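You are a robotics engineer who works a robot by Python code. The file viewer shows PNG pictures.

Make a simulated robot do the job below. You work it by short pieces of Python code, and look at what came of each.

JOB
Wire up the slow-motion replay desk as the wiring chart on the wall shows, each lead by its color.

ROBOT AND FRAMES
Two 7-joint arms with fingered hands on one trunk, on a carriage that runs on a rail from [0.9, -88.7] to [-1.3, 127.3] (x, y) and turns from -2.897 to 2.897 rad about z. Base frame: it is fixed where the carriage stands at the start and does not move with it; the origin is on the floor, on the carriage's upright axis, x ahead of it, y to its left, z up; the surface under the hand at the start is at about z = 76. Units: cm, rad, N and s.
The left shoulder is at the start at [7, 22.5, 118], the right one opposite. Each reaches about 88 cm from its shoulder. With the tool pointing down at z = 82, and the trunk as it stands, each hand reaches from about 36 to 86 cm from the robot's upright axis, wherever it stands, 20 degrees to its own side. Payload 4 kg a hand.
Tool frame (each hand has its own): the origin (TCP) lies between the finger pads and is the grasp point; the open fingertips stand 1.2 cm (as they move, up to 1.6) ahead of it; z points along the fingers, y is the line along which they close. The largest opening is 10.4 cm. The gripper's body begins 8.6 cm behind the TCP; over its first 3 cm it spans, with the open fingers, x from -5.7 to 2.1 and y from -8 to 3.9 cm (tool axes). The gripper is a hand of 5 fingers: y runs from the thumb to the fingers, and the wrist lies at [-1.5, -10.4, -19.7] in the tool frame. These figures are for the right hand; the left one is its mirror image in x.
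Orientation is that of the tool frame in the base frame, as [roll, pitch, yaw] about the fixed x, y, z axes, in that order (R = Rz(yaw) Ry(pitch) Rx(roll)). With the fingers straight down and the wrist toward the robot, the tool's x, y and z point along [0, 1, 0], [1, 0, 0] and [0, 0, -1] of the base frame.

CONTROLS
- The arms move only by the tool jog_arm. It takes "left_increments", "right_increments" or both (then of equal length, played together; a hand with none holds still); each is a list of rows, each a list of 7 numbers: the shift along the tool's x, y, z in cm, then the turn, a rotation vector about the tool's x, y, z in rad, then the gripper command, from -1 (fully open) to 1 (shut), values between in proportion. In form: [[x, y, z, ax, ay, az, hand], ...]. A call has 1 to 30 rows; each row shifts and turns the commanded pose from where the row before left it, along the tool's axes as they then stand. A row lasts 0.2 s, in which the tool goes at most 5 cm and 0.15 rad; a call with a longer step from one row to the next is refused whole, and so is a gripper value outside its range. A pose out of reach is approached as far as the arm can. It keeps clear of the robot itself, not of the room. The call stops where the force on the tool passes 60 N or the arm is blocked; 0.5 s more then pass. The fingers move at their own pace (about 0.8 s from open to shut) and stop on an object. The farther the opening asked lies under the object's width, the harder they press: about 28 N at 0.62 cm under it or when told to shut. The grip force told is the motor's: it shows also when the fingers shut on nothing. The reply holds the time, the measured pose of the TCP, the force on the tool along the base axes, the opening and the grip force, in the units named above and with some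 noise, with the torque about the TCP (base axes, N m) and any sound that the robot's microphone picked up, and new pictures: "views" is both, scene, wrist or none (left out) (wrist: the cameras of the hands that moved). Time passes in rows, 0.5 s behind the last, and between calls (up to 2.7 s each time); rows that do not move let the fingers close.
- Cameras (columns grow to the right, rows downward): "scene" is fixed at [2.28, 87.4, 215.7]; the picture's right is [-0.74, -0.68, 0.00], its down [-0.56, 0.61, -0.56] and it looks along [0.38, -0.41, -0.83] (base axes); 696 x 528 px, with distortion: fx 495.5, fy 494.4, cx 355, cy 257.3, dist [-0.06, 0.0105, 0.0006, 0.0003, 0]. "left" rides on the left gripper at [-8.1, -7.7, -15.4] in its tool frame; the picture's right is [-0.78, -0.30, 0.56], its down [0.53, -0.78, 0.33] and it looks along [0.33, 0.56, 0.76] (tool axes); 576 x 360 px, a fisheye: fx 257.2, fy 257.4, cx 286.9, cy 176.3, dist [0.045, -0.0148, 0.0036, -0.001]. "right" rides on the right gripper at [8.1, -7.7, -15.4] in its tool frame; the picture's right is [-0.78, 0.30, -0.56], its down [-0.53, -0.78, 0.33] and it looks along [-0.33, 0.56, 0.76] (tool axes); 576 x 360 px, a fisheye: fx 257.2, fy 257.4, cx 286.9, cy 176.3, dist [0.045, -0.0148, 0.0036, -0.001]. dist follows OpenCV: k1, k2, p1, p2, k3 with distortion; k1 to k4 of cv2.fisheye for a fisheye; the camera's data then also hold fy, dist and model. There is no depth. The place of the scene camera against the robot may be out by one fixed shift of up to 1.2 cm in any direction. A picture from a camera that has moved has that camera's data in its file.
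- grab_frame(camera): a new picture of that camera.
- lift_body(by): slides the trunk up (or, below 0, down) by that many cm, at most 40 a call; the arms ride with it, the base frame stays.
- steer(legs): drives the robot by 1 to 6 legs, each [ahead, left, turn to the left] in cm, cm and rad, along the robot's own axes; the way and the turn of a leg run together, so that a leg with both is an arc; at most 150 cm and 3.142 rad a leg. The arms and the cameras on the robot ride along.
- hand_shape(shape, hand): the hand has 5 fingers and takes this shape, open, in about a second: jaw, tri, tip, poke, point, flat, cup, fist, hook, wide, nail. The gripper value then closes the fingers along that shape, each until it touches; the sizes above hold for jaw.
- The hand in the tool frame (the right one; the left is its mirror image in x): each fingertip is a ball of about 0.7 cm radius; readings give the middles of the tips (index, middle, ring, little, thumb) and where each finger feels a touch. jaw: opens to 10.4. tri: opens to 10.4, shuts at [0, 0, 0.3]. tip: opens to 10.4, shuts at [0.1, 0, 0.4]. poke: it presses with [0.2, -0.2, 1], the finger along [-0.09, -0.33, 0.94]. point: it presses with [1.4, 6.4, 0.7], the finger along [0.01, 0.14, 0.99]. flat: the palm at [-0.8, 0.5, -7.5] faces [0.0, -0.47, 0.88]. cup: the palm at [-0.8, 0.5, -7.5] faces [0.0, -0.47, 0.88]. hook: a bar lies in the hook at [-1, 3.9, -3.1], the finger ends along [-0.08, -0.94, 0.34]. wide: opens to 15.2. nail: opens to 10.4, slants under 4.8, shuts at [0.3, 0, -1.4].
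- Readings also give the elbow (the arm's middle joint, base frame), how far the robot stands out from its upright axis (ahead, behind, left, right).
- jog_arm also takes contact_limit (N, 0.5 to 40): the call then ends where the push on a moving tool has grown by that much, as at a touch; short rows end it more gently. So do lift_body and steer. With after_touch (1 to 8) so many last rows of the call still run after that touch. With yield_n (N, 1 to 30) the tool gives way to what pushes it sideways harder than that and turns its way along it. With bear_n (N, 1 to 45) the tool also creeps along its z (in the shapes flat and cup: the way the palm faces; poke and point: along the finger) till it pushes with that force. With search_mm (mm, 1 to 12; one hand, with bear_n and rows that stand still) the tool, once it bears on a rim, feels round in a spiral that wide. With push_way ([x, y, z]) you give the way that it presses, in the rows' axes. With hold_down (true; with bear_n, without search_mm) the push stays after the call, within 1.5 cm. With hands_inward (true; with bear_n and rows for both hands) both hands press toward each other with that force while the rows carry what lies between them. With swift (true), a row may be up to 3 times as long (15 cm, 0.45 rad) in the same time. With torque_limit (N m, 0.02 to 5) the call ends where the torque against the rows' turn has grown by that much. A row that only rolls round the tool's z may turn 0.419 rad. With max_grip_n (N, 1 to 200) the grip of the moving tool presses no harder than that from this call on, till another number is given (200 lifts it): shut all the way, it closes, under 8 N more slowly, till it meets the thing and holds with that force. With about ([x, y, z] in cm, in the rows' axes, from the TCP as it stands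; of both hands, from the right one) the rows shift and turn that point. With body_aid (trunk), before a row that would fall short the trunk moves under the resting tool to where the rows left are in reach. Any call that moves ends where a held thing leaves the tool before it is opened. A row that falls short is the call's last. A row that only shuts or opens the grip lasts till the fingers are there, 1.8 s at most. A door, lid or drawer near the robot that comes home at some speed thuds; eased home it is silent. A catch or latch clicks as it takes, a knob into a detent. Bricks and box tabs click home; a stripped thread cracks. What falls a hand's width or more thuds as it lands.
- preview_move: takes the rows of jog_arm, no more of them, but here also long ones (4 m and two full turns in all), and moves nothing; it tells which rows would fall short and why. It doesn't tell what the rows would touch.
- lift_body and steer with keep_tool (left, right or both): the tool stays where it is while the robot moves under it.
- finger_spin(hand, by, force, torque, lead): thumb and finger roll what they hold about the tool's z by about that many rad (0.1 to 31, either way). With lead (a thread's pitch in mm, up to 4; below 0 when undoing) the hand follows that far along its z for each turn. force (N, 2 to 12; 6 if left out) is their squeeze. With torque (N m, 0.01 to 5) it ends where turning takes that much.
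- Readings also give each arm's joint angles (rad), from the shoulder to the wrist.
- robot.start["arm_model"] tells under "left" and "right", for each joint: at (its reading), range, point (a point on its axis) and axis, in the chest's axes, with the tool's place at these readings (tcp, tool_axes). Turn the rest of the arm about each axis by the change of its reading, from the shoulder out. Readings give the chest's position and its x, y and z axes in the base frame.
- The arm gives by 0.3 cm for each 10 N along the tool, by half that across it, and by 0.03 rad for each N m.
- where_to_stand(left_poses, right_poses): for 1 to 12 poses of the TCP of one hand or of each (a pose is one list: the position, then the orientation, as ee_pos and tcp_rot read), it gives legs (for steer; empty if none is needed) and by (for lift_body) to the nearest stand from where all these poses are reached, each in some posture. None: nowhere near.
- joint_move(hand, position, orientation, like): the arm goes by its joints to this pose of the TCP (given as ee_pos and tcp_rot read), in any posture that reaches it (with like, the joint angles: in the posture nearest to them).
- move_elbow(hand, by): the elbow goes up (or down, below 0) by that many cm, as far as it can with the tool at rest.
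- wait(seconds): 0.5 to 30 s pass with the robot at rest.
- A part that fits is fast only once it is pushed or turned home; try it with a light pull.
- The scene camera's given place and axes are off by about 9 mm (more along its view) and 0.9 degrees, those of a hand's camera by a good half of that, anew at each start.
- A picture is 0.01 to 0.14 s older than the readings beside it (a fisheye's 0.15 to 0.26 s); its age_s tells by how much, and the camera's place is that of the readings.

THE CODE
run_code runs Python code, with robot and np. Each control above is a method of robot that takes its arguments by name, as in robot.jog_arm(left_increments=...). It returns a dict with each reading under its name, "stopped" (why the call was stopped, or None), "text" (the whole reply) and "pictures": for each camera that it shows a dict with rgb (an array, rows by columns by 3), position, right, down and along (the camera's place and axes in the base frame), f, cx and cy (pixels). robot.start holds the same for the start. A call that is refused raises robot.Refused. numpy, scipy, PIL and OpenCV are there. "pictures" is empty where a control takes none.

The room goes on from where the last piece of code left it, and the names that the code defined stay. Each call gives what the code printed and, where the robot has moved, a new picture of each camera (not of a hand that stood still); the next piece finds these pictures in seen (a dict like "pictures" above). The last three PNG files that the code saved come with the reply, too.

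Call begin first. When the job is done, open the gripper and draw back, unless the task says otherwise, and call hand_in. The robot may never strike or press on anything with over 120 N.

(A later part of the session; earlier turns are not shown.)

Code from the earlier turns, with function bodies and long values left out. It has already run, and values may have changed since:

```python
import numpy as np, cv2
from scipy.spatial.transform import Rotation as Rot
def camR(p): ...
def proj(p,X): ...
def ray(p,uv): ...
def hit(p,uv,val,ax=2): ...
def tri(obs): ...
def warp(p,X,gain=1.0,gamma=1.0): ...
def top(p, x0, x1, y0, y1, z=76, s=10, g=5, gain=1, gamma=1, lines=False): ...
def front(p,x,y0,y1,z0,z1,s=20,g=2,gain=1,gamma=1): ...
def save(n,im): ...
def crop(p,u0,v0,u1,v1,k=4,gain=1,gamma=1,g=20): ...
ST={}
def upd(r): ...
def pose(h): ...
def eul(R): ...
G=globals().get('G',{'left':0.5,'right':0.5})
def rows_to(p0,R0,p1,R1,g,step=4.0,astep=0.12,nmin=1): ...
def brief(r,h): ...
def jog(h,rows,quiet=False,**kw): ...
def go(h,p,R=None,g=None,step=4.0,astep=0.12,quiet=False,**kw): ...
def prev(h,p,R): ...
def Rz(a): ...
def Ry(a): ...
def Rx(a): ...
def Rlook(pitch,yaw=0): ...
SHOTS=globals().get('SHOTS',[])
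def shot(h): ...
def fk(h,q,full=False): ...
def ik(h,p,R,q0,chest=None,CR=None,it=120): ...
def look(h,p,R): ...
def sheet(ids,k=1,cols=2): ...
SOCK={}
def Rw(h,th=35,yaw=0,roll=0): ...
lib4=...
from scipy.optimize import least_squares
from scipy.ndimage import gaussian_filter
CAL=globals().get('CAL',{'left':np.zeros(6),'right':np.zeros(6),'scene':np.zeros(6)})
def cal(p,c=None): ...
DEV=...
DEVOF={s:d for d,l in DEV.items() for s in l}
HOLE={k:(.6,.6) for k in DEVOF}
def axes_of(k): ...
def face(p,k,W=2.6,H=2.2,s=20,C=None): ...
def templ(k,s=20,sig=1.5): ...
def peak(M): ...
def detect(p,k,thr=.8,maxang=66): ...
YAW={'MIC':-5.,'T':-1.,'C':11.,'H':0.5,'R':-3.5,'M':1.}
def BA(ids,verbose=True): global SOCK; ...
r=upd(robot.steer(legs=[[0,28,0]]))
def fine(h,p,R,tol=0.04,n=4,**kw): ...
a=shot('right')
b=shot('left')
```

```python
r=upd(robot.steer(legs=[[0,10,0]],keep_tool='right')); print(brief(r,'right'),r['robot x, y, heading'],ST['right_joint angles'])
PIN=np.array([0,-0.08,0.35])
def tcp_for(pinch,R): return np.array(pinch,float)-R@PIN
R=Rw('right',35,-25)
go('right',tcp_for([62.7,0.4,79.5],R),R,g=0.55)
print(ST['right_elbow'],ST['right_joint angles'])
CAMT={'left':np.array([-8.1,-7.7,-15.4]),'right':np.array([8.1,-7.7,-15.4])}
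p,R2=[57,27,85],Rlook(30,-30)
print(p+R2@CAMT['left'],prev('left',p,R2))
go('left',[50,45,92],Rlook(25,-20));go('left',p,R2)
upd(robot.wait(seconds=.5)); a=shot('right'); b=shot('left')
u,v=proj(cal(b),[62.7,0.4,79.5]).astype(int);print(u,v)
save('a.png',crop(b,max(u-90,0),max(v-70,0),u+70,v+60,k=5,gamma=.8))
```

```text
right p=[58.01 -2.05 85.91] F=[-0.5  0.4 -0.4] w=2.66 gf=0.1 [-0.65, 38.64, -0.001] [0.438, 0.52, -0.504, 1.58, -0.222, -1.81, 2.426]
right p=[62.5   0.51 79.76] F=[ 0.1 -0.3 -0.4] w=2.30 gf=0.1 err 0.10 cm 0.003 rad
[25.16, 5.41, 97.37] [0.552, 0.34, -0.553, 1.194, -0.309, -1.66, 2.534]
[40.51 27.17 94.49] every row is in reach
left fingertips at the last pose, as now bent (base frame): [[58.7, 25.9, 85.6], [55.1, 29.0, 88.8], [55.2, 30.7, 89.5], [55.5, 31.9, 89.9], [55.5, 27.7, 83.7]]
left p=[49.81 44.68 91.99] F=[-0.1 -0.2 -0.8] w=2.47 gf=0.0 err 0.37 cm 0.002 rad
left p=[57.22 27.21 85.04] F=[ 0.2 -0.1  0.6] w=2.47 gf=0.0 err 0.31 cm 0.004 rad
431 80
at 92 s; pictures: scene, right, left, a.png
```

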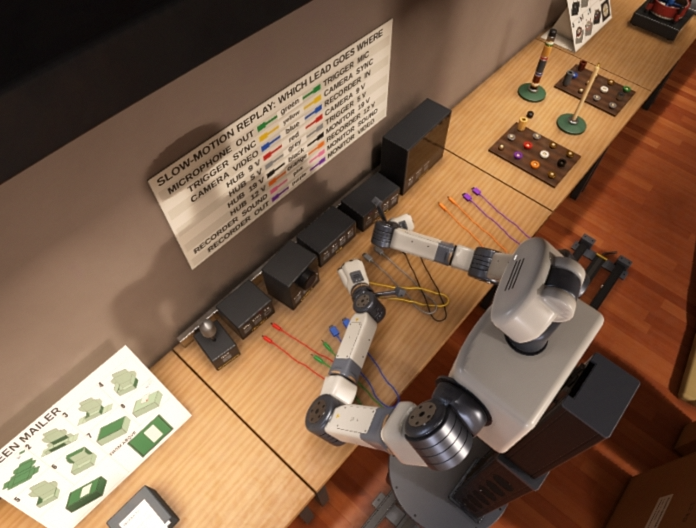

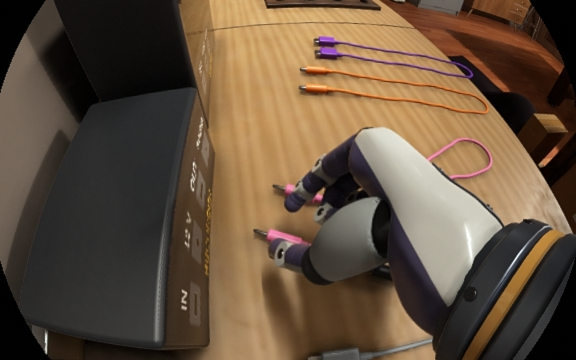

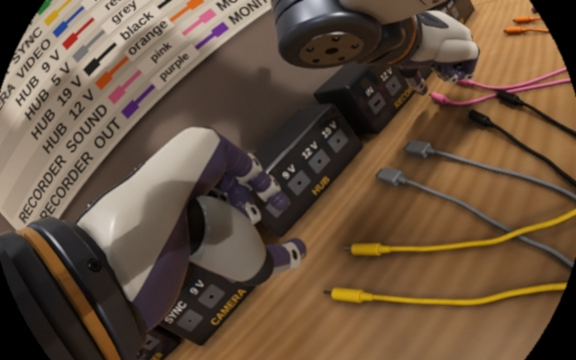

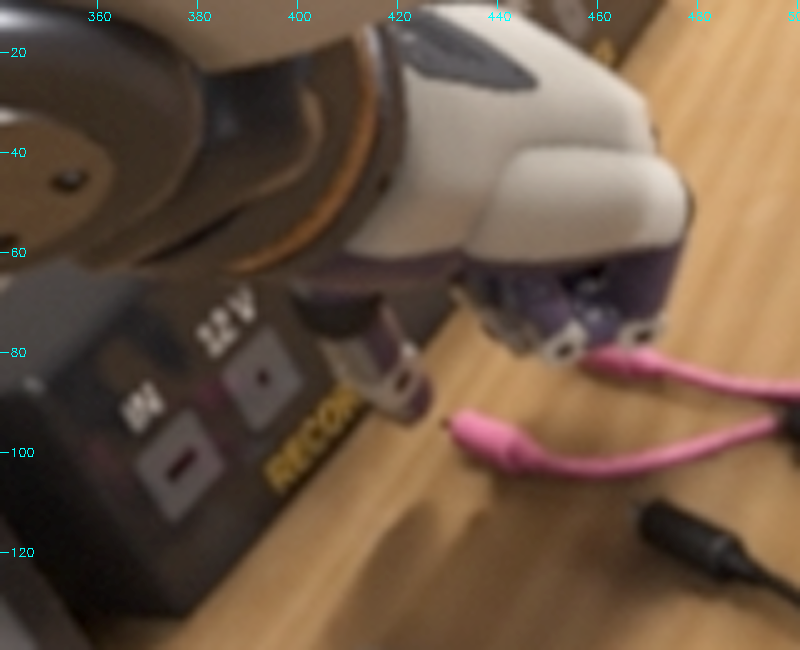

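```python
def tips(h):
    p,R=pose(h); return np.array(ST[h+'_fingertips'])@R.T+p
def rel(h,d,n=1,g=None,**kw):
    if g is not None: G[h]=g
    p,R=pose(h); row=[float(a) for a in R.T@np.array(d,float)/n]+[0,0,0,G[h]]
    return jog(h,[row]*n,**kw)
R=Rw('right',30,-25)
go('right',tcp_for([62.7,0.4,77.8],R),R)
print(tips('right'))
r=rel('right',[0,0,-1.5],n=10,contact_limit=2)
print(tips('right'));print(r['text'])
a=shot('right'); b=shot('left')
save('a.png',np.hstack([crop(a,220,160,360,280,k=4,gamma=.8),crop(b,380,30,520,150,k=4,gamma=.8)]))
```

```text
right p=[62.57  0.33 78.2 ] F=[-0.1  0.  -0.1] w=2.10 gf=0.0 err 0.14 cm 0.008 rad
[[61.91 -1.52 77.83]
 [59.87  2.03 81.85]
 [58.48  2.97 81.72]
 [57.24  3.68 81.71]
 [63.49  1.94 78.  ]]
right p=[62.52  0.31 77.26] F=[-0.1  0.2 -0.1] w=2.22 gf=0.0 STOP: stopped in row 8 (right hand): the force on the tool changed by as much as was asked; the commanded pose now lies on the row's line, as far along as the tool got | stopped in row 8 (right hand): the force on the tool changed by as much as was asked; the commanded pose now lies on the row's line, as far along as the tool got
[[61.86 -1.54 76.89]
 [59.81  2.01 80.91]
 [58.42  2.96 80.77]
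 [57.18  3.66 80.76]
 [63.55  2.1  77.05]]
clock: 94.4
left_ee_pos: [57.2, 27.42, 84.96]
left_tcp_rot: [2.618, 0.005, 1.045]
left_wrist_force: [-0.3, -0.1, 0.7]
left_moment: [0.03, -0.01, 0.03]
left_gripper_width: 2.47
left_grip_force: 0.0
left_shape: tip
left_fingertips: [[0.01, 2.04, 0.36], [0.94, -0.38, -4.69], [2.42, -0.58, -5.63], [3.63, -0.82, -6.22], [0.1, -2.07, 0.27]]
left_joint angles: [0.688, 0.248, -1.281, 1.559, -0.25, -0.745, 1.117]
left_elbow: [28.12, 67.2, 98.58]
right_ee_pos: [62.52, 0.31, 77.26]
right_tcp_rot: [3.141, -0.518, -0.437]
right_wrist_force: [-0.1, 0.2, -0.1]
right_moment: [0.01, 0.0, -0.03]
right_gripper_width: 2.22
right_grip_force: 0.0
right_shape: tip
right_fingertips: [[-0.02, 1.96, 0.41], [-0.95, -0.39, -4.74], [-2.46, -0.66, -5.44], [-3.7, -0.77, -6.14], [0.05, -2.06, 0.27]]
right_joint angles: [0.585, 0.311, -0.538, 1.079, -0.267, -1.627, 2.485]
right_elbow: [26.28, 6.19, 97.7]
right joints allow a turn about the tool's z of: [1.571, -6.283]
trunk travel left (down, up): [-73.6, 20.4]
robot x, y, heading: [-0.65, 38.65, -0.001]
stands out: [65.0, 22.8, 111.3, 148.9]
chest position: [-0.47, 38.14, 124.05]
chest axes: [[1.0, 0.004, 0.0], [-0.004, 1.0, 0.0], [0.0, 0.0, 1.0]]
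stopped in row 8 (right hand): the force on the tool changed by as much as was asked; the commanded pose now lies on the row's line, as far along as the tool got
at 94 s; pictures: scene, right, a.png
```

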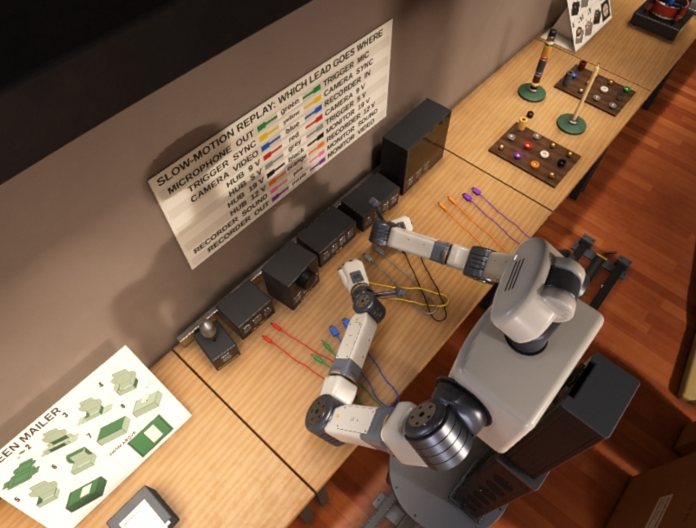

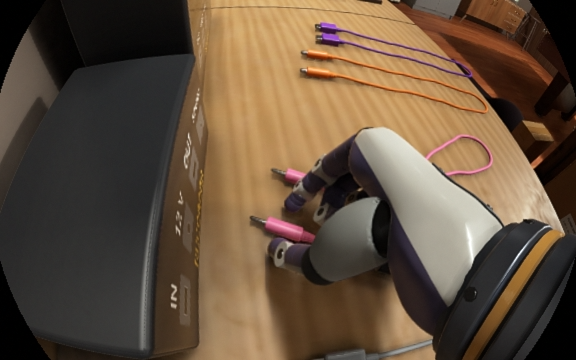

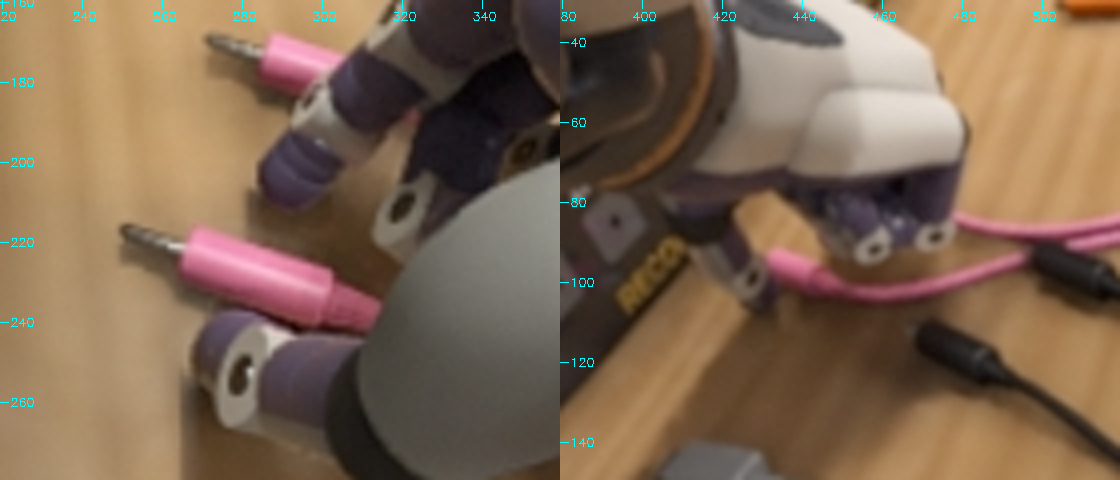

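```python
def still(h,n=3,**kw): return jog(h,[[0,0,0,0,0,0,G[h]]]*n,**kw)
def nudge(h,d,n=3,quiet=True):
    p,R=pose(h); row=[float(a) for a in R.T@np.array(d,float)]+[0,0,0,G[h]]
    return jog(h,[row]+[[0,0,0,0,0,0,G[h]]]*n,quiet=quiet)
for i in range(5):
    r=nudge('right',[0,0,-0.1],n=4,quiet=False); print(tips('right')[[0,4],2],r['right_moment'])
    if r['right_mean force'][2]>1.5: break
```

```text
right p=[62.52  0.3  77.26] F=[-0.29  0.4   1.42] w=2.52 gf=2.3 | right_touch: [[-0.49, 1.91, 1.16], -, -, -, -]
[76.89 77.06] [-0.04, 0.03, 0.01]
right p=[62.51  0.29 77.27] F=[-0.42 -1.09  2.32] w=2.41 gf=0.1 | right_touch: [-, -, -, -, [-0.46, -2.09, 1.17]]
[76.9  77.04] [0.01, 0.0, 0.01]
at 97 s; pictures: scene
```

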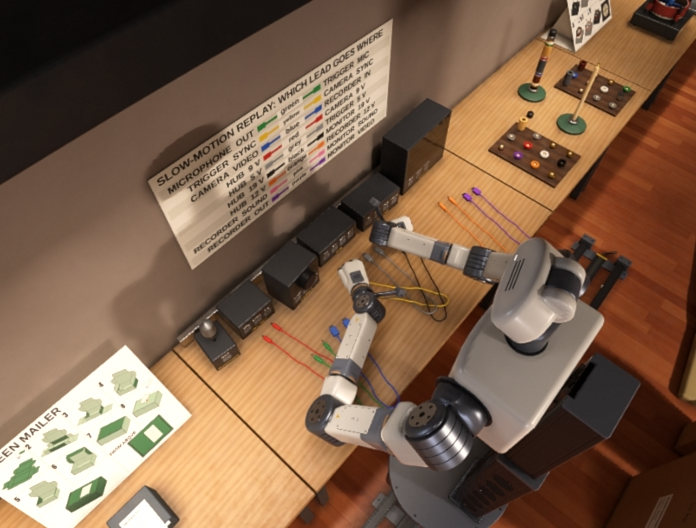

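```python
nudge('right',[0,0,0.1],n=1)
G['right']=1.0
r=still('right',n=6,max_grip_n=12); print(r['right_fingertips'],tips('right')[[0,4]])
a=shot('right'); b=shot('left')
r=rel('right',[0,0,1.5],n=4); r=still('right'); print(r['right_fingertips'])
a2=shot('right'); b2=shot('left')
save('a.png',np.vstack([np.hstack([crop(x,220,160,360,280,k=4,gamma=.8),crop(y,380,30,520,150,k=4,gamma=.8)]) for x,y in((a,b),(a2,b2))]))
```

```text
right p=[62.56  0.39 77.32] F=[0.01 0.3  1.83] w=0.16 gf=5.1 | right_touch: [[0.0, 0.43, 0.63], -, -, -, [-0.06, -0.54, 0.52]]
[[0.06, 0.91, 0.47], [-0.76, -0.32, -5.46], [-2.51, -0.52, -6.31], [-3.54, -0.62, -6.72], [0.02, -1.07, 0.23]] [[62.43 -0.56 76.94]
 [63.13  1.3  77.13]]
right p=[62.53  0.27 78.21] F=[0.1 0.4 0.2] w=0.00 gf=6.3 STOP: stopped in row 4 (right hand): the held thing left the tool; the commanded pose is now the measured one | stopped in row 4 (right hand): the held thing left the tool; the commanded pose is now the measured one
right p=[62.53  0.3  78.23] F=[-0.16 -0.1   0.08] w=0.00 gf=12.9
[[0.26, 0.35, 0.45], [-0.89, -0.19, -5.95], [-2.52, -0.53, -6.51], [-3.52, -0.61, -6.98], [-0.16, -0.64, 0.36]]
at 103 s; pictures: scene, right, a.png
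```

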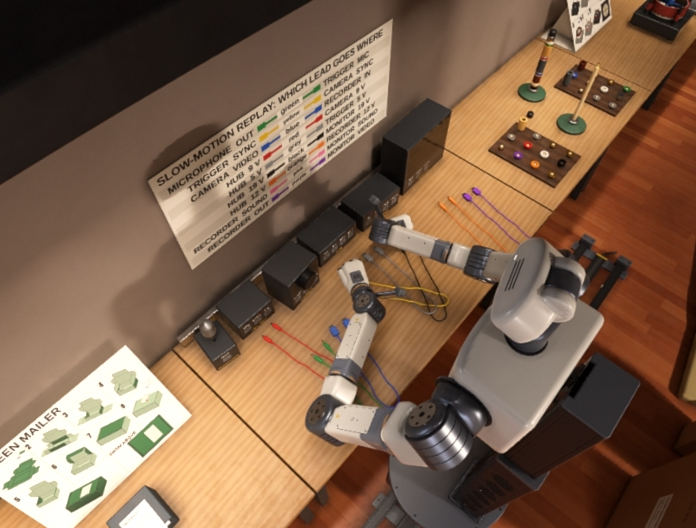

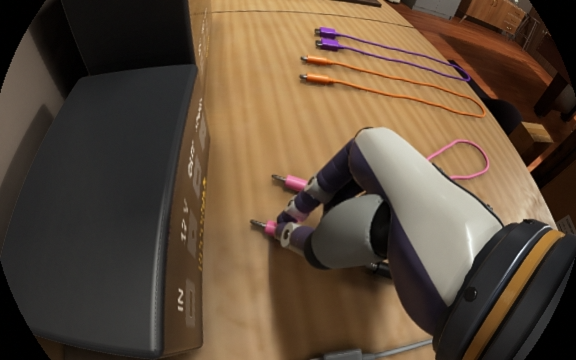

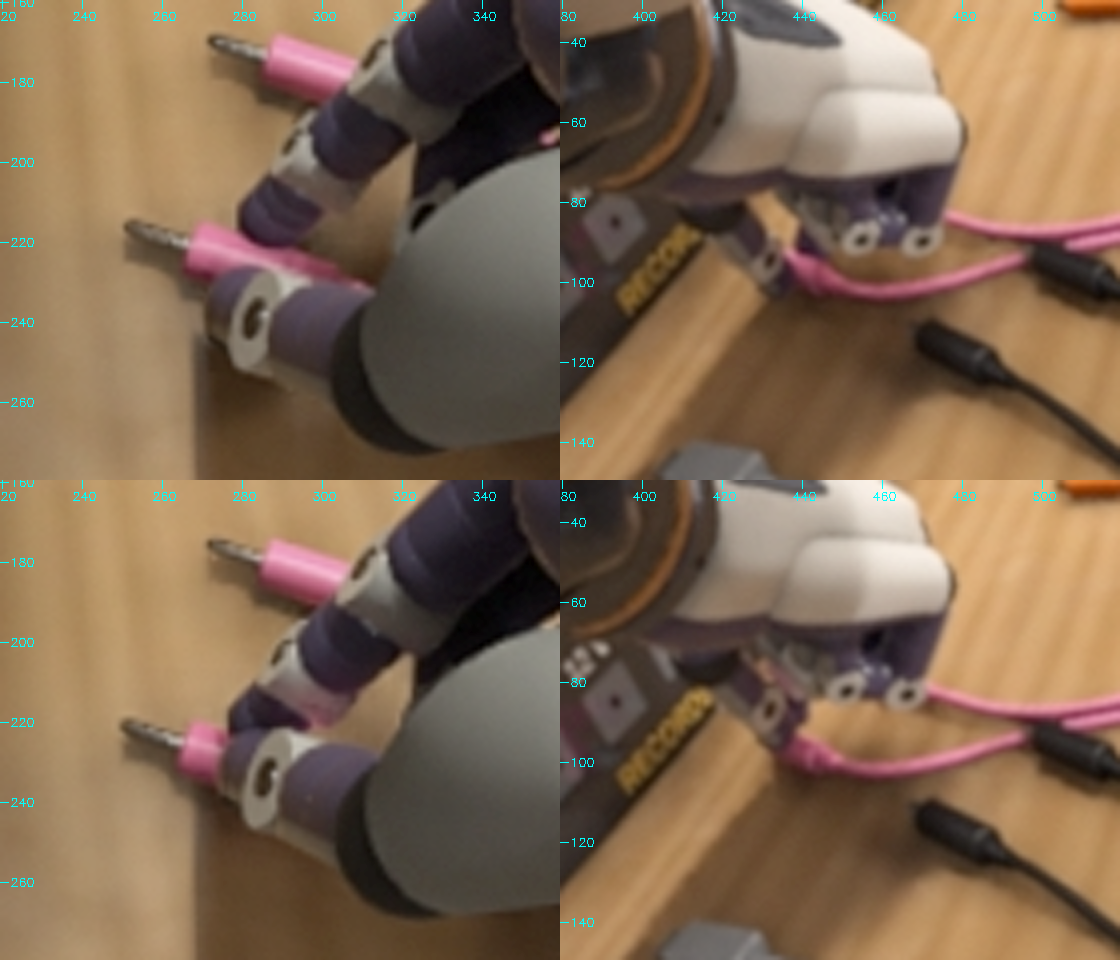

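```python
G['right']=0.55; still('right',n=3,quiet=True)
rel('right',[0,0,5],n=2)
r=upd(robot.hand_shape(shape='nail',hand='right')); G['right']=0.55; r=still('right',n=5); print(r['right_fingertips'])
# monitor top corners
print(tri([(cal(SHOTS[14]),(385,78)),(cal(SHOTS[5]),(421,106)),(cal(SHOTS[7]),(384,74))]))
print(hit(cal(SHOTS[4]),(382,51),69.7,0), hit(cal(SHOTS[17]),(118,72),69.7,0))
save('a.png',np.hstack([front(cal(SHOTS[15]),70,-44,-12,75,99,s=20,gamma=.6),front(cal(SHOTS[2]),66.1,30,50,75,99,s=20,gamma=.6)]))
b=shot('left'); save('b.png',crop(b,330,0,520,130,k=5,gamma=.8))
```

```text
right p=[62.67  0.36 83.14] F=[-0.9  0.1  0.2] w=2.18 gf=0.2
right p=[62.67  0.39 83.1 ] F=[ 0.1   0.03 -0.12] w=2.39 gf=0.0
[[0.28, 1.88, -1.42], [-0.92, -0.31, -4.67], [-2.5, -0.64, -5.6], [-3.62, -0.9, -6.25], [0.21, -1.92, -1.6]]
(array([ 71.18, -40.61,  99.19]), [array([ 0.6, -0.9]), array([-0.3, -0. ]), array([-0.6,  1.1])])
[ 69.7  -14.48  99.47] [ 69.7  -13.55  98.37]
at 109 s; pictures: scene, right, a.png, b.png
```

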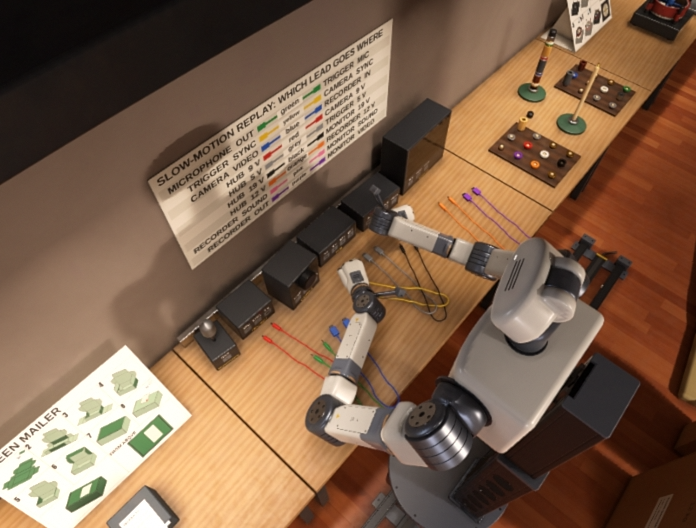

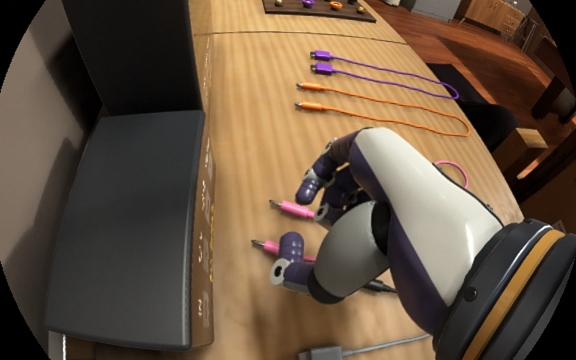

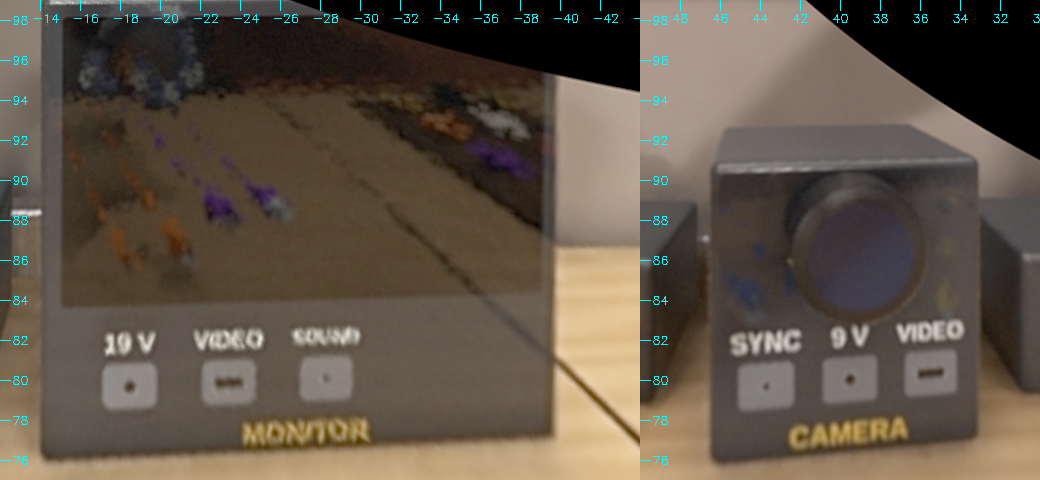

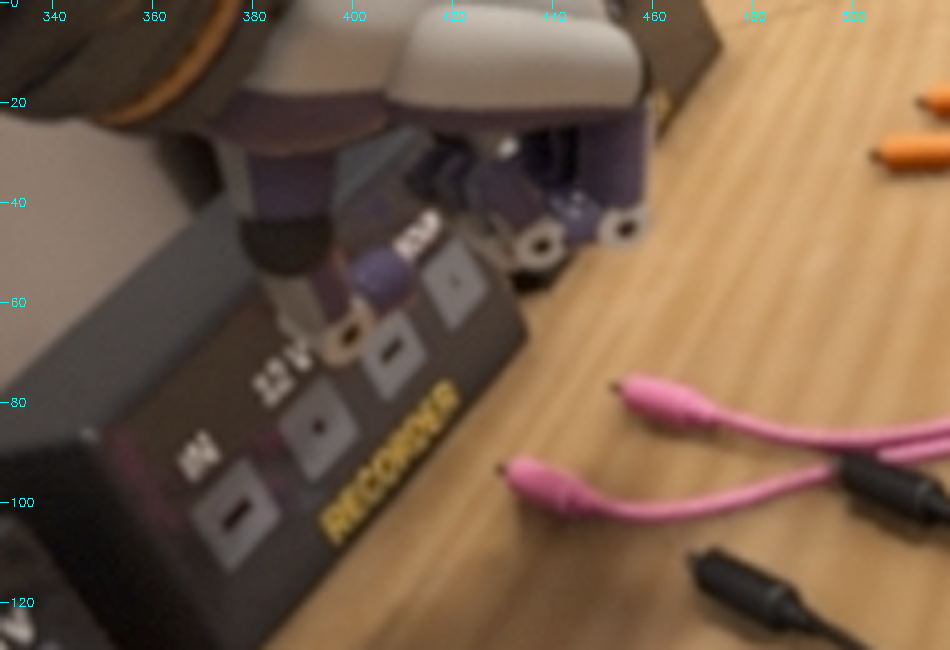

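```python
PIN=np.array([0.25,0,-1.5])
R=Rw('right',25,-25)
go('right',tcp_for([62.7,0.4,81],R),R,quiet=True)
go('right',tcp_for([62.7,0.4,78.2],R),R)
r=rel('right',[0,0,-1.8],n=12,contact_limit=2,quiet=True)
for i in range(4):
    r=nudge('right',[0,0,-0.1],n=3,quiet=False); print(tips('right')[[0,4]],r['right_moment'])
    if r['right_mean force'][2]>1.5: break
a=shot('right'); b=shot('left')
save('a.png',np.hstack([crop(a,220,160,360,320,k=4,gamma=.8),crop(b,380,10,520,170,k=4,gamma=.8)]))
```

```text
right p=[63.14  0.05 76.75] F=[-0.1  0.1  0.1] w=2.39 gf=0.1 err 0.19 cm 0.005 rad
right p=[63.06  0.09 75.36] F=[-0.6 -2.1  1.4] w=2.39 gf=0.0 STOP: stopped in row 11 (right hand): the force on the tool changed by as much as was asked; the commanded pose now lies on the row's line, as far along as the tool got | right_touch: [-, -, -, -, [-0.2, -2.22, -0.67]] | stopped in row 11 (right hand): the force on the tool changed by as much as was asked; the commanded pose now lies on the row's line, as far along as the tool got
right p=[63.05  0.1  75.31] F=[-0.34 -0.07  1.8 ] w=2.43 gf=0.0 | right_touch: [[-0.28, 2.21, -0.84], -, -, -, [-0.17, -2.14, -0.81]]
[[61.95 -1.46 76.71]
 [63.61  2.13 76.77]] [0.02, -0.02, 0.01]
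at 114 s; pictures: scene, right, a.png
```

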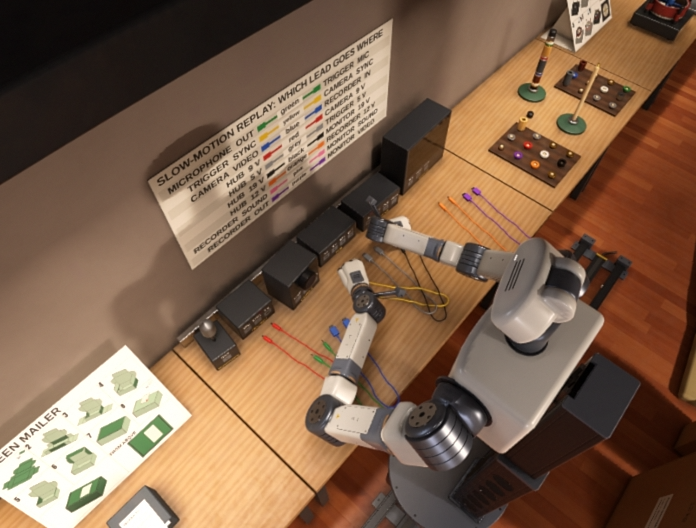

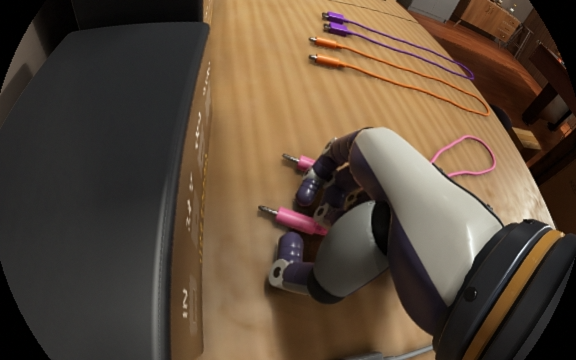

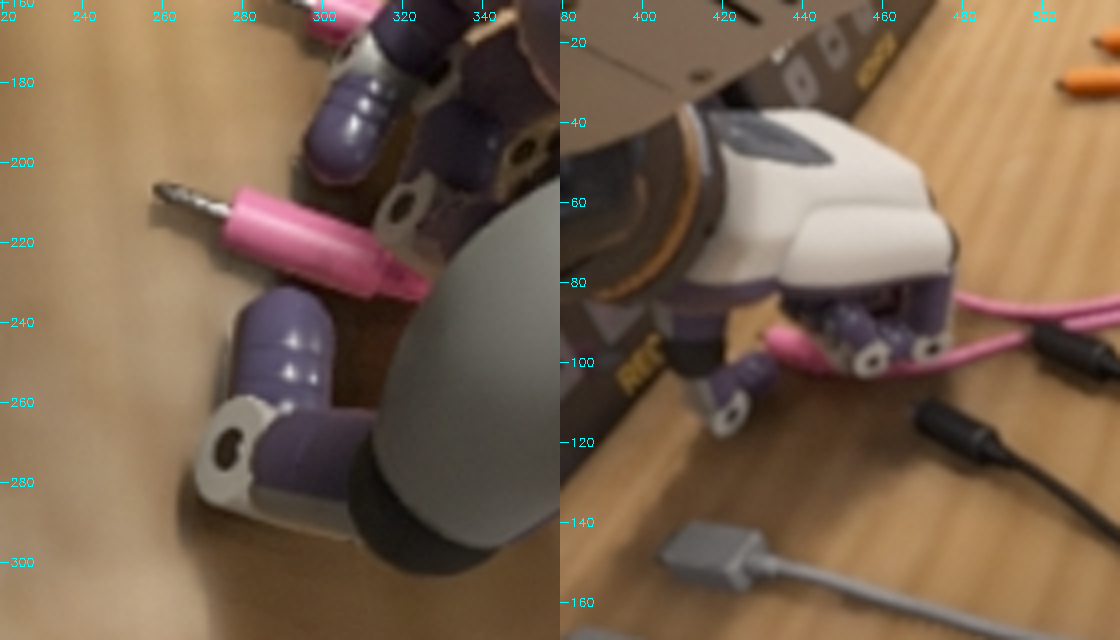

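```python
def tw(h,d): return [float(a) for a in pose(h)[1].T@np.array(d,float)]
G['right']=1.0
r=still('right',n=6,max_grip_n=5,bear_n=3,push_way=tw('right',[0,0,-1])); print(r['right_fingertips'],tips('right')[[0,4]])
a=shot('right'); b=shot('left')
r=rel('right',[0,0,2.4],n=4); r=still('right'); print(r['right_fingertips'])
a2=shot('right'); b2=shot('left')
save('a.png',np.vstack([np.hstack([crop(x,220,160,360,280,k=4,gamma=.8),crop(y,380,30,520,150,k=4,gamma=.8)]) for x,y in((a,b),(a2,b2))]))
```

```text
right p=[63.25  0.14 75.33] F=[0.04 0.11 2.71] w=0.54 gf=2.7 | right_touch: [[0.24, 0.47, -1.2], -, -, -, [0.19, -0.67, -1.24]]
[[0.47, 0.74, -1.32], [-0.83, -0.41, -5.37], [-2.46, -0.62, -6.07], [-3.52, -0.69, -6.79], [0.33, -1.27, -1.46]] [[62.82 -0.48 76.72]
 [63.5   1.42 76.8 ]]
right p=[63.17  0.04 77.67] F=[-0.4  0.7 -0.5] w=0.54 gf=2.9 | right_touch: [[0.31, 0.33, -1.19], -, -, -, [0.17, -0.65, -1.25]]
right p=[63.17  0.04 77.67] F=[-0.05  0.02 -0.08] w=0.54 gf=2.5 | right_touch: [[0.39, 0.29, -1.13], -, -, -, [0.28, -0.75, -1.32]]
[[0.32, 0.8, -1.36], [-0.82, -0.23, -5.31], [-2.46, -0.62, -6.07], [-3.69, -0.84, -6.69], [0.33, -1.27, -1.46]]
at 118 s; pictures: scene, right, a.png
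```

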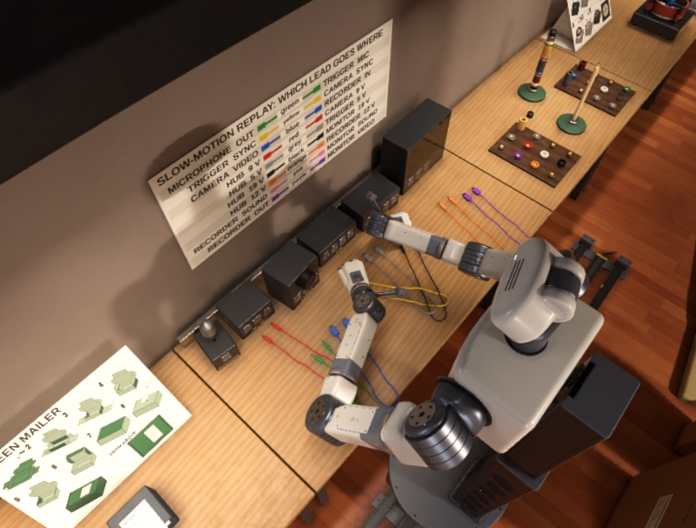

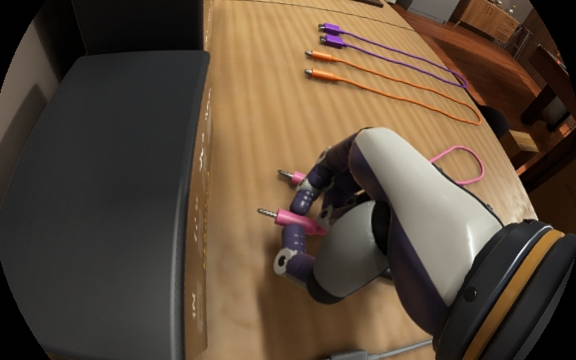

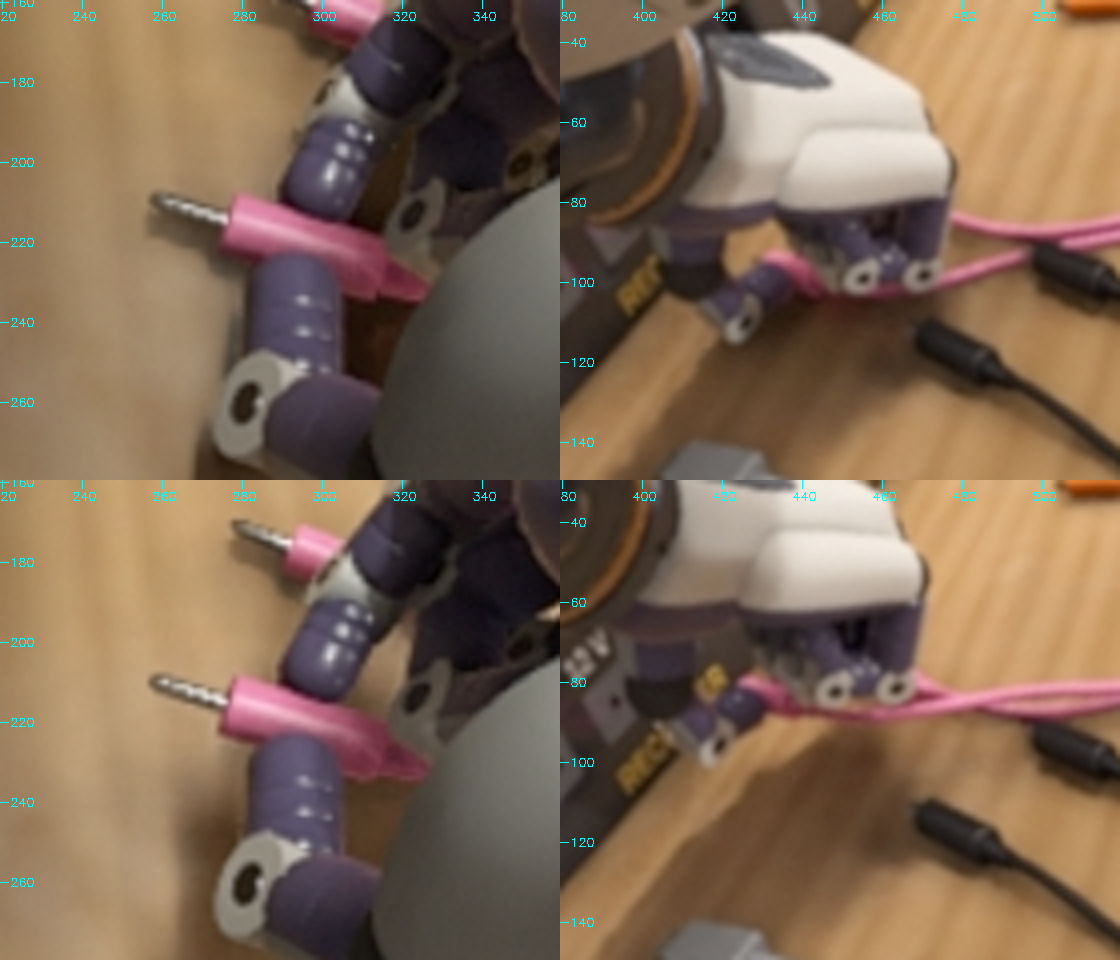

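```python
ims=[]
for f in (10,16,24):
    r=still('right',n=5,max_grip_n=f); print(r['right_fingertips'][0],r['right_fingertips'][4])
    ims.append(crop(shot('right'),240,180,340,280,k=4,gamma=.8))
    if r['stopped']: break
save('a.png',np.hstack(ims))
```

```text
right p=[63.17  0.03 77.67] F=[ 0.12 -0.11 -0.16] w=0.46 gf=3.9 | right_touch: [[0.26, 0.29, -1.21], -, -, -, [0.28, -0.76, -1.34]]
[0.43, 0.69, -1.42] [0.33, -1.27, -1.46]
right p=[63.17  0.04 77.66] F=[ 0.12  0.23 -0.25] w=0.43 gf=7.1 | right_touch: [[0.32, 0.31, -1.25], -, -, -, [0.4, -0.75, -1.25]]
[0.41, 0.72, -1.27] [0.33, -1.27, -1.46]
right p=[63.17  0.03 77.66] F=[0.07 0.04 0.01] w=0.40 gf=11.0 | right_touch: [[0.25, 0.32, -1.14], -, -, -, [0.4, -0.75, -1.16]]
[0.35, 0.69, -1.35] [0.33, -1.27, -1.46]
at 121 s; pictures: scene, a.png
```

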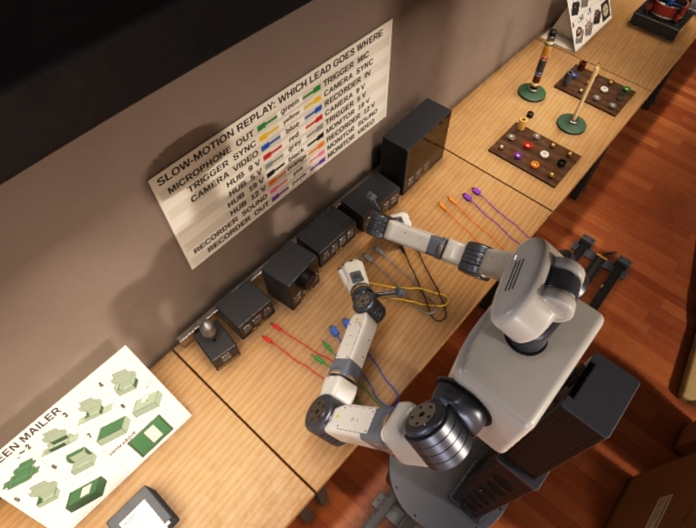

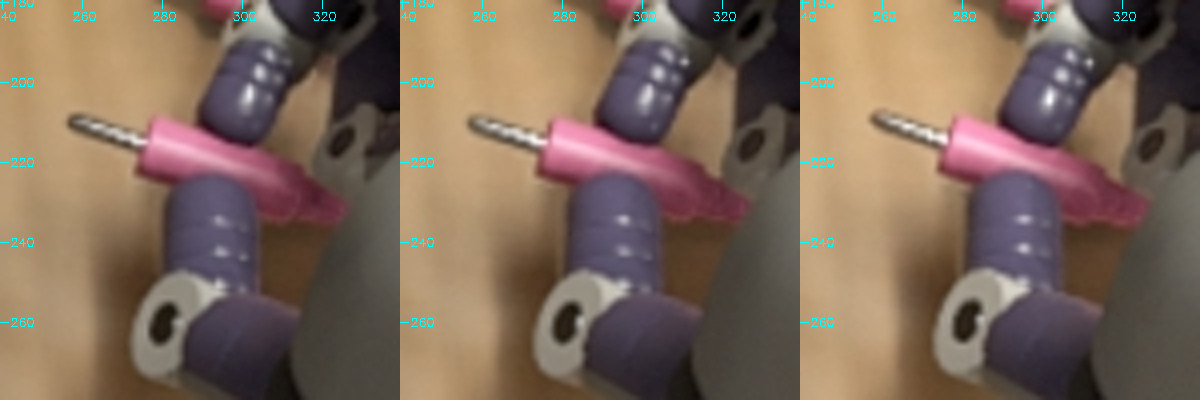

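```python
gs=cal(SHOTS[-7]); print(gs['id'],gs['tcp'])
T=hit(gs,(257.2,209.3),76.5);F=hit(gs,(276.3,215),76.5);B=hit(gs,(313,227),76.5)
print(T,F,B,np.linalg.norm(T-F),np.linalg.norm(F-B),np.degrees(np.arctan2(*(T-B)[1::-1])))
lib5=r'''
SPEC={'jack':dict(tl=1.3,tw=.35,th=.35,bl=2.8,bw=1.0,bh=1.0,round=True),'barrel':dict(tl=.9,tw=.55,th=.55,bl=2.9,bw=1.1,bh=1.1,round=True),
'usb':dict(tl=.9,tw=1.2,th=.45,bl=2.8,bw=1.6,bh=.8,round=False),'hdmi':dict(tl=.9,tw=1.4,th=.45,bl=2.8,bw=2.1,bh=1.0,round=False)}
# plug frame: origin = middle of the body's front face, x toward the tip, z up
def plug_pts(kind):
    s=SPEC[kind]; out=[]
    for x0,x1,w,h in((0,s['tl'],s['tw'],s['th']),(-s['bl'],0,s['bw'],s['bh'])):
        if s['round']: a=np.linspace(0,2*np.pi,24,endpoint=False); c=np.c_[np.cos(a)*w/2,np.sin(a)*h/2]
        else: c=np.array([[1,1],[1,-1],[-1,-1],[-1,1]])*[w/2,h/2]
        out.append(np.vstack([np.c_[np.full(len(c),x),c] for x in(x0,x1)]))
    return out
def overlay(p,kind,O,Rp,half=45,k=6,gamma=.8,sock=None,ctr=None):
    u,v=proj(p,O if ctr is None else ctr).astype(int); u0=int(np.clip(u-half,0,576-2*half));v0=int(np.clip(v-half,0,360-2*half))
    im=crop(p,u0,v0,u0+2*half,v0+2*half,k=k,gamma=gamma,g=10 if k>=6 else 20)
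    f=lambda X:(((proj(p,X)-[u0,v0]+.5)*k-.5)*16).astype(np.int32)
    if kind:
      for P in plug_pts(kind):
        cv2.polylines(im,[cv2.convexHull(f(P@Rp.T+O))],True,(0,255,0),1,cv2.LINE_AA,4)
    if sock:
        n,l=axes_of(sock);C=SOCK[sock];z=np.array([0,0,1.])
        for w,h in((2.8,2.3),HOLE[sock]):
            cv2.polylines(im,[f(np.array([C+a*l*w/2+b*z*h/2 for a,b in((1,1),(1,-1),(-1,-1),(-1,1))]))],True,(255,255,0),1,cv2.LINE_AA,4)
    return im
HELD=globals().get('HELD',{})
def set_held(h,kind,O,Rp,p=None,R=None):
    if p is None: p,R=pose(h)
    HELD.update(h=h,kind=kind,O=R.T@(O-p),R=R.T@Rp)
def held_world(p=None,R=None):
    if p is None: p,R=pose(HELD['h'])
    return p+R@HELD['O'],R@HELD['R']
def tcp_for_plug(O,Rp):
    R=Rp@HELD['R'].T; return np.array(O,float)-R@HELD['O'],R
def sock_pose(k,gap,dy=0,dz=0,roll=0):
    # gap = distance from the tip's end to the face
    n,l=axes_of(k); Rp=Rz(YAW[DEVOF[k]])@Rx(roll)
    return tcp_for_plug(SOCK[k]-n*(gap+SPEC[HELD['kind']]['tl'])+l*dy+np.array([0,0,dz]),Rp)
def where(k):
    O,Rp=held_world(); n,l=axes_of(k); T=O+Rp[:,0]*SPEC[HELD['kind']]['tl']-SOCK[k]
    return np.array([T@n,T@l,T[2]])
'''
open('lib5.py','w').write(lib5); exec(lib5)
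SPEC['jack']['tl']=float(np.linalg.norm(T-F))
Rp=Rz(np.degrees(np.arctan2(*(T-B)[1::-1])))
set_held('right','jack',F,Rp,gs['tcp'],gs['R']); print(HELD)
O,Rp=held_world(); go('right',*tcp_for_plug([64,-3,81],Rz(-10)),step=2)
p,R=sock_pose('RSND',1.0); go('right',p,R,step=2); print(fine('right',p,R),where('RSND'))
upd(robot.wait(seconds=.5)); a=shot('right'); b=shot('left'); O,Rp=held_world()
save('a.png',np.hstack([overlay(cal(x),'jack',O,Rp,sock='RSND') for x in(a,b)]))
```

```text
42 [63.25  0.14 75.33]
[65.45 -0.79 76.5 ] [64.17 -0.3  76.5 ] [61.7   0.76 76.5 ] 1.3742933229808272 2.686538794226907 -22.433020458975683
{'h': 'right', 'kind': 'jack', 'O': array([ 1.42,  0.01, -0.64]), 'R': array([[ 0.91, -0.04,  0.42],
       [-0.05, -1.  , -0.  ],
       [ 0.42, -0.02, -0.91]])}
right p=[62.96 -2.63 80.07] F=[-0.1  1.3 -0.2] w=0.40 gf=10.9 | right_touch: [[0.32, 0.31, -1.04], -, -, -, [0.3, -0.75, -1.25]] err 0.28 cm 0.005 rad
right p=[65.56 -7.38 78.78] F=[ 0.2  0.3 -0.3] w=0.32 gf=11.4 | right_touch: [[0.76, 0.29, -1.0], -, -, -, [0.58, -0.84, -0.89]] err 0.15 cm 0.006 rad
(3, array([-0.14,  0.04,  0.01]), array([ 0.2 , -0.25, -0.25])) [-1.14  0.05 -0.  ]
at 126 s; pictures: scene, right, a.png
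```

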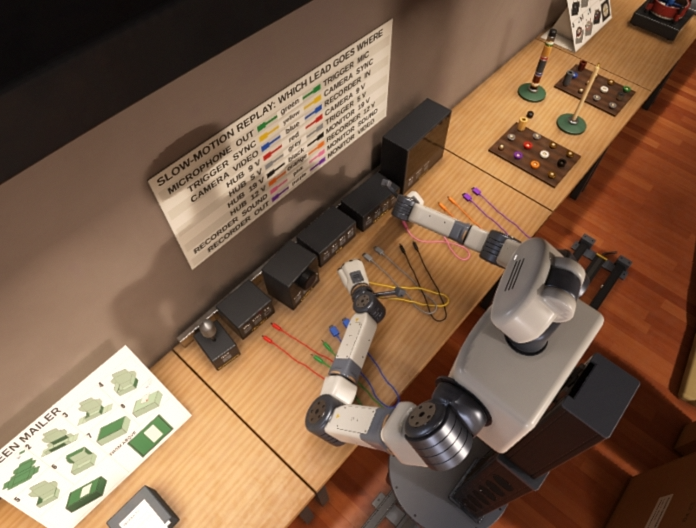

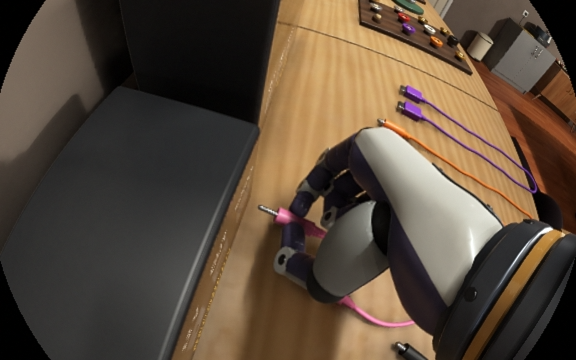

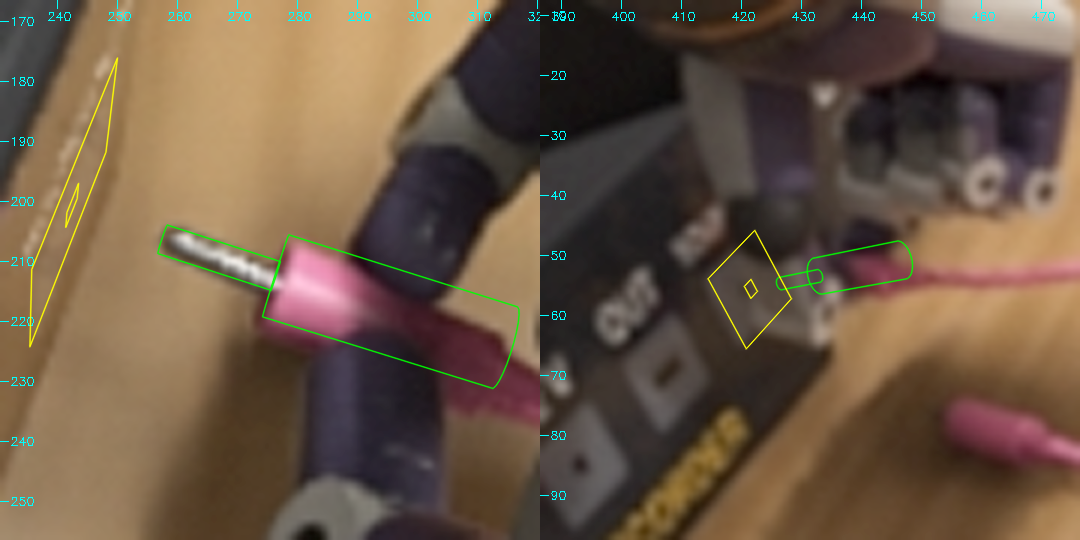

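```python
# nominal camera mount in the tool frame, from resting shots
MNT={}
for h in('left','right'):
    L=[p for p in SHOTS[2:29] if p['cam']==h]
    MNT[h]=(np.mean([p['R'].T@(p['position']-p['tcp']) for p in L],0),Rot.from_matrix([p['R'].T@camR(p).T for p in L]).mean().as_matrix())
    print(h,MNT[h][0],np.std([p['R'].T@(p['position']-p['tcp']) for p in L],0))
def fixpose(p):
    t,M=MNT[p['cam']]; R=Rot.from_matrix(camR(p).T@M.T).as_matrix(); p['R']=R; p['tcp']=np.array(p['position'])-R@t
for p in SHOTS:
    if p['cam']!='scene': fixpose(p)
def shot(h):
    p=robot.grab_frame(camera=h)['pictures'][h]; p['cam']=h; p['id']=len(SHOTS); SHOTS.append(p)
    if h!='scene': fixpose(p); p['tips']=np.array(ST[h+'_fingertips'])
    return p
print(SHOTS[42]['tcp'])
for i in range(3):
    r=still('right',n=2); print(r['right_fingertips'][0],r['right_fingertips'][4])
a=shot('right')
save('a.png',np.hstack([crop(x,245,180,335,270,k=6,gamma=.7,g=10) for x in(SHOTS[48],a)]))
print([ (p['id'],p['cam']) for p in SHOTS[42:]])
```

```text
left [ -8.24  -7.76 -15.43] [0.07 0.07 0.08]
right [  7.96  -7.75 -15.4 ] [0.11 0.11 0.08]
[63.23 -0.1  75.38]
right p=[65.29 -7.39 78.82] F=[0.05 0.02 0.23] w=0.36 gf=10.4 | right_touch: [[0.44, 0.33, -1.14], -, -, -, [0.38, -0.72, -1.21]]
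[0.32, 0.65, -1.26] [0.35, -1.16, -1.52]
right p=[65.3  -7.39 78.82] F=[-0.19 -0.22 -0.22] w=0.36 gf=10.6 | right_touch: [[0.42, 0.31, -1.05], -, -, -, [0.26, -0.59, -1.18]]
[0.32, 0.65, -1.26] [0.35, -1.16, -1.52]
right p=[65.29 -7.39 78.82] F=[-0.02 -0.1  -0.1 ] w=0.36 gf=10.3 | right_touch: [[0.38, 0.26, -1.11], -, -, -, [0.29, -0.7, -1.19]]
[0.32, 0.65, -1.26] [0.35, -1.16, -1.52]
[(42, 'right'), (43, 'left'), (44, 'right'), (45, 'left'), (46, 'right'), (47, 'right'), (48, 'right'), (49, 'right'), (50, 'left'), (51, 'right')]
at 128 s; pictures: scene, a.png
```

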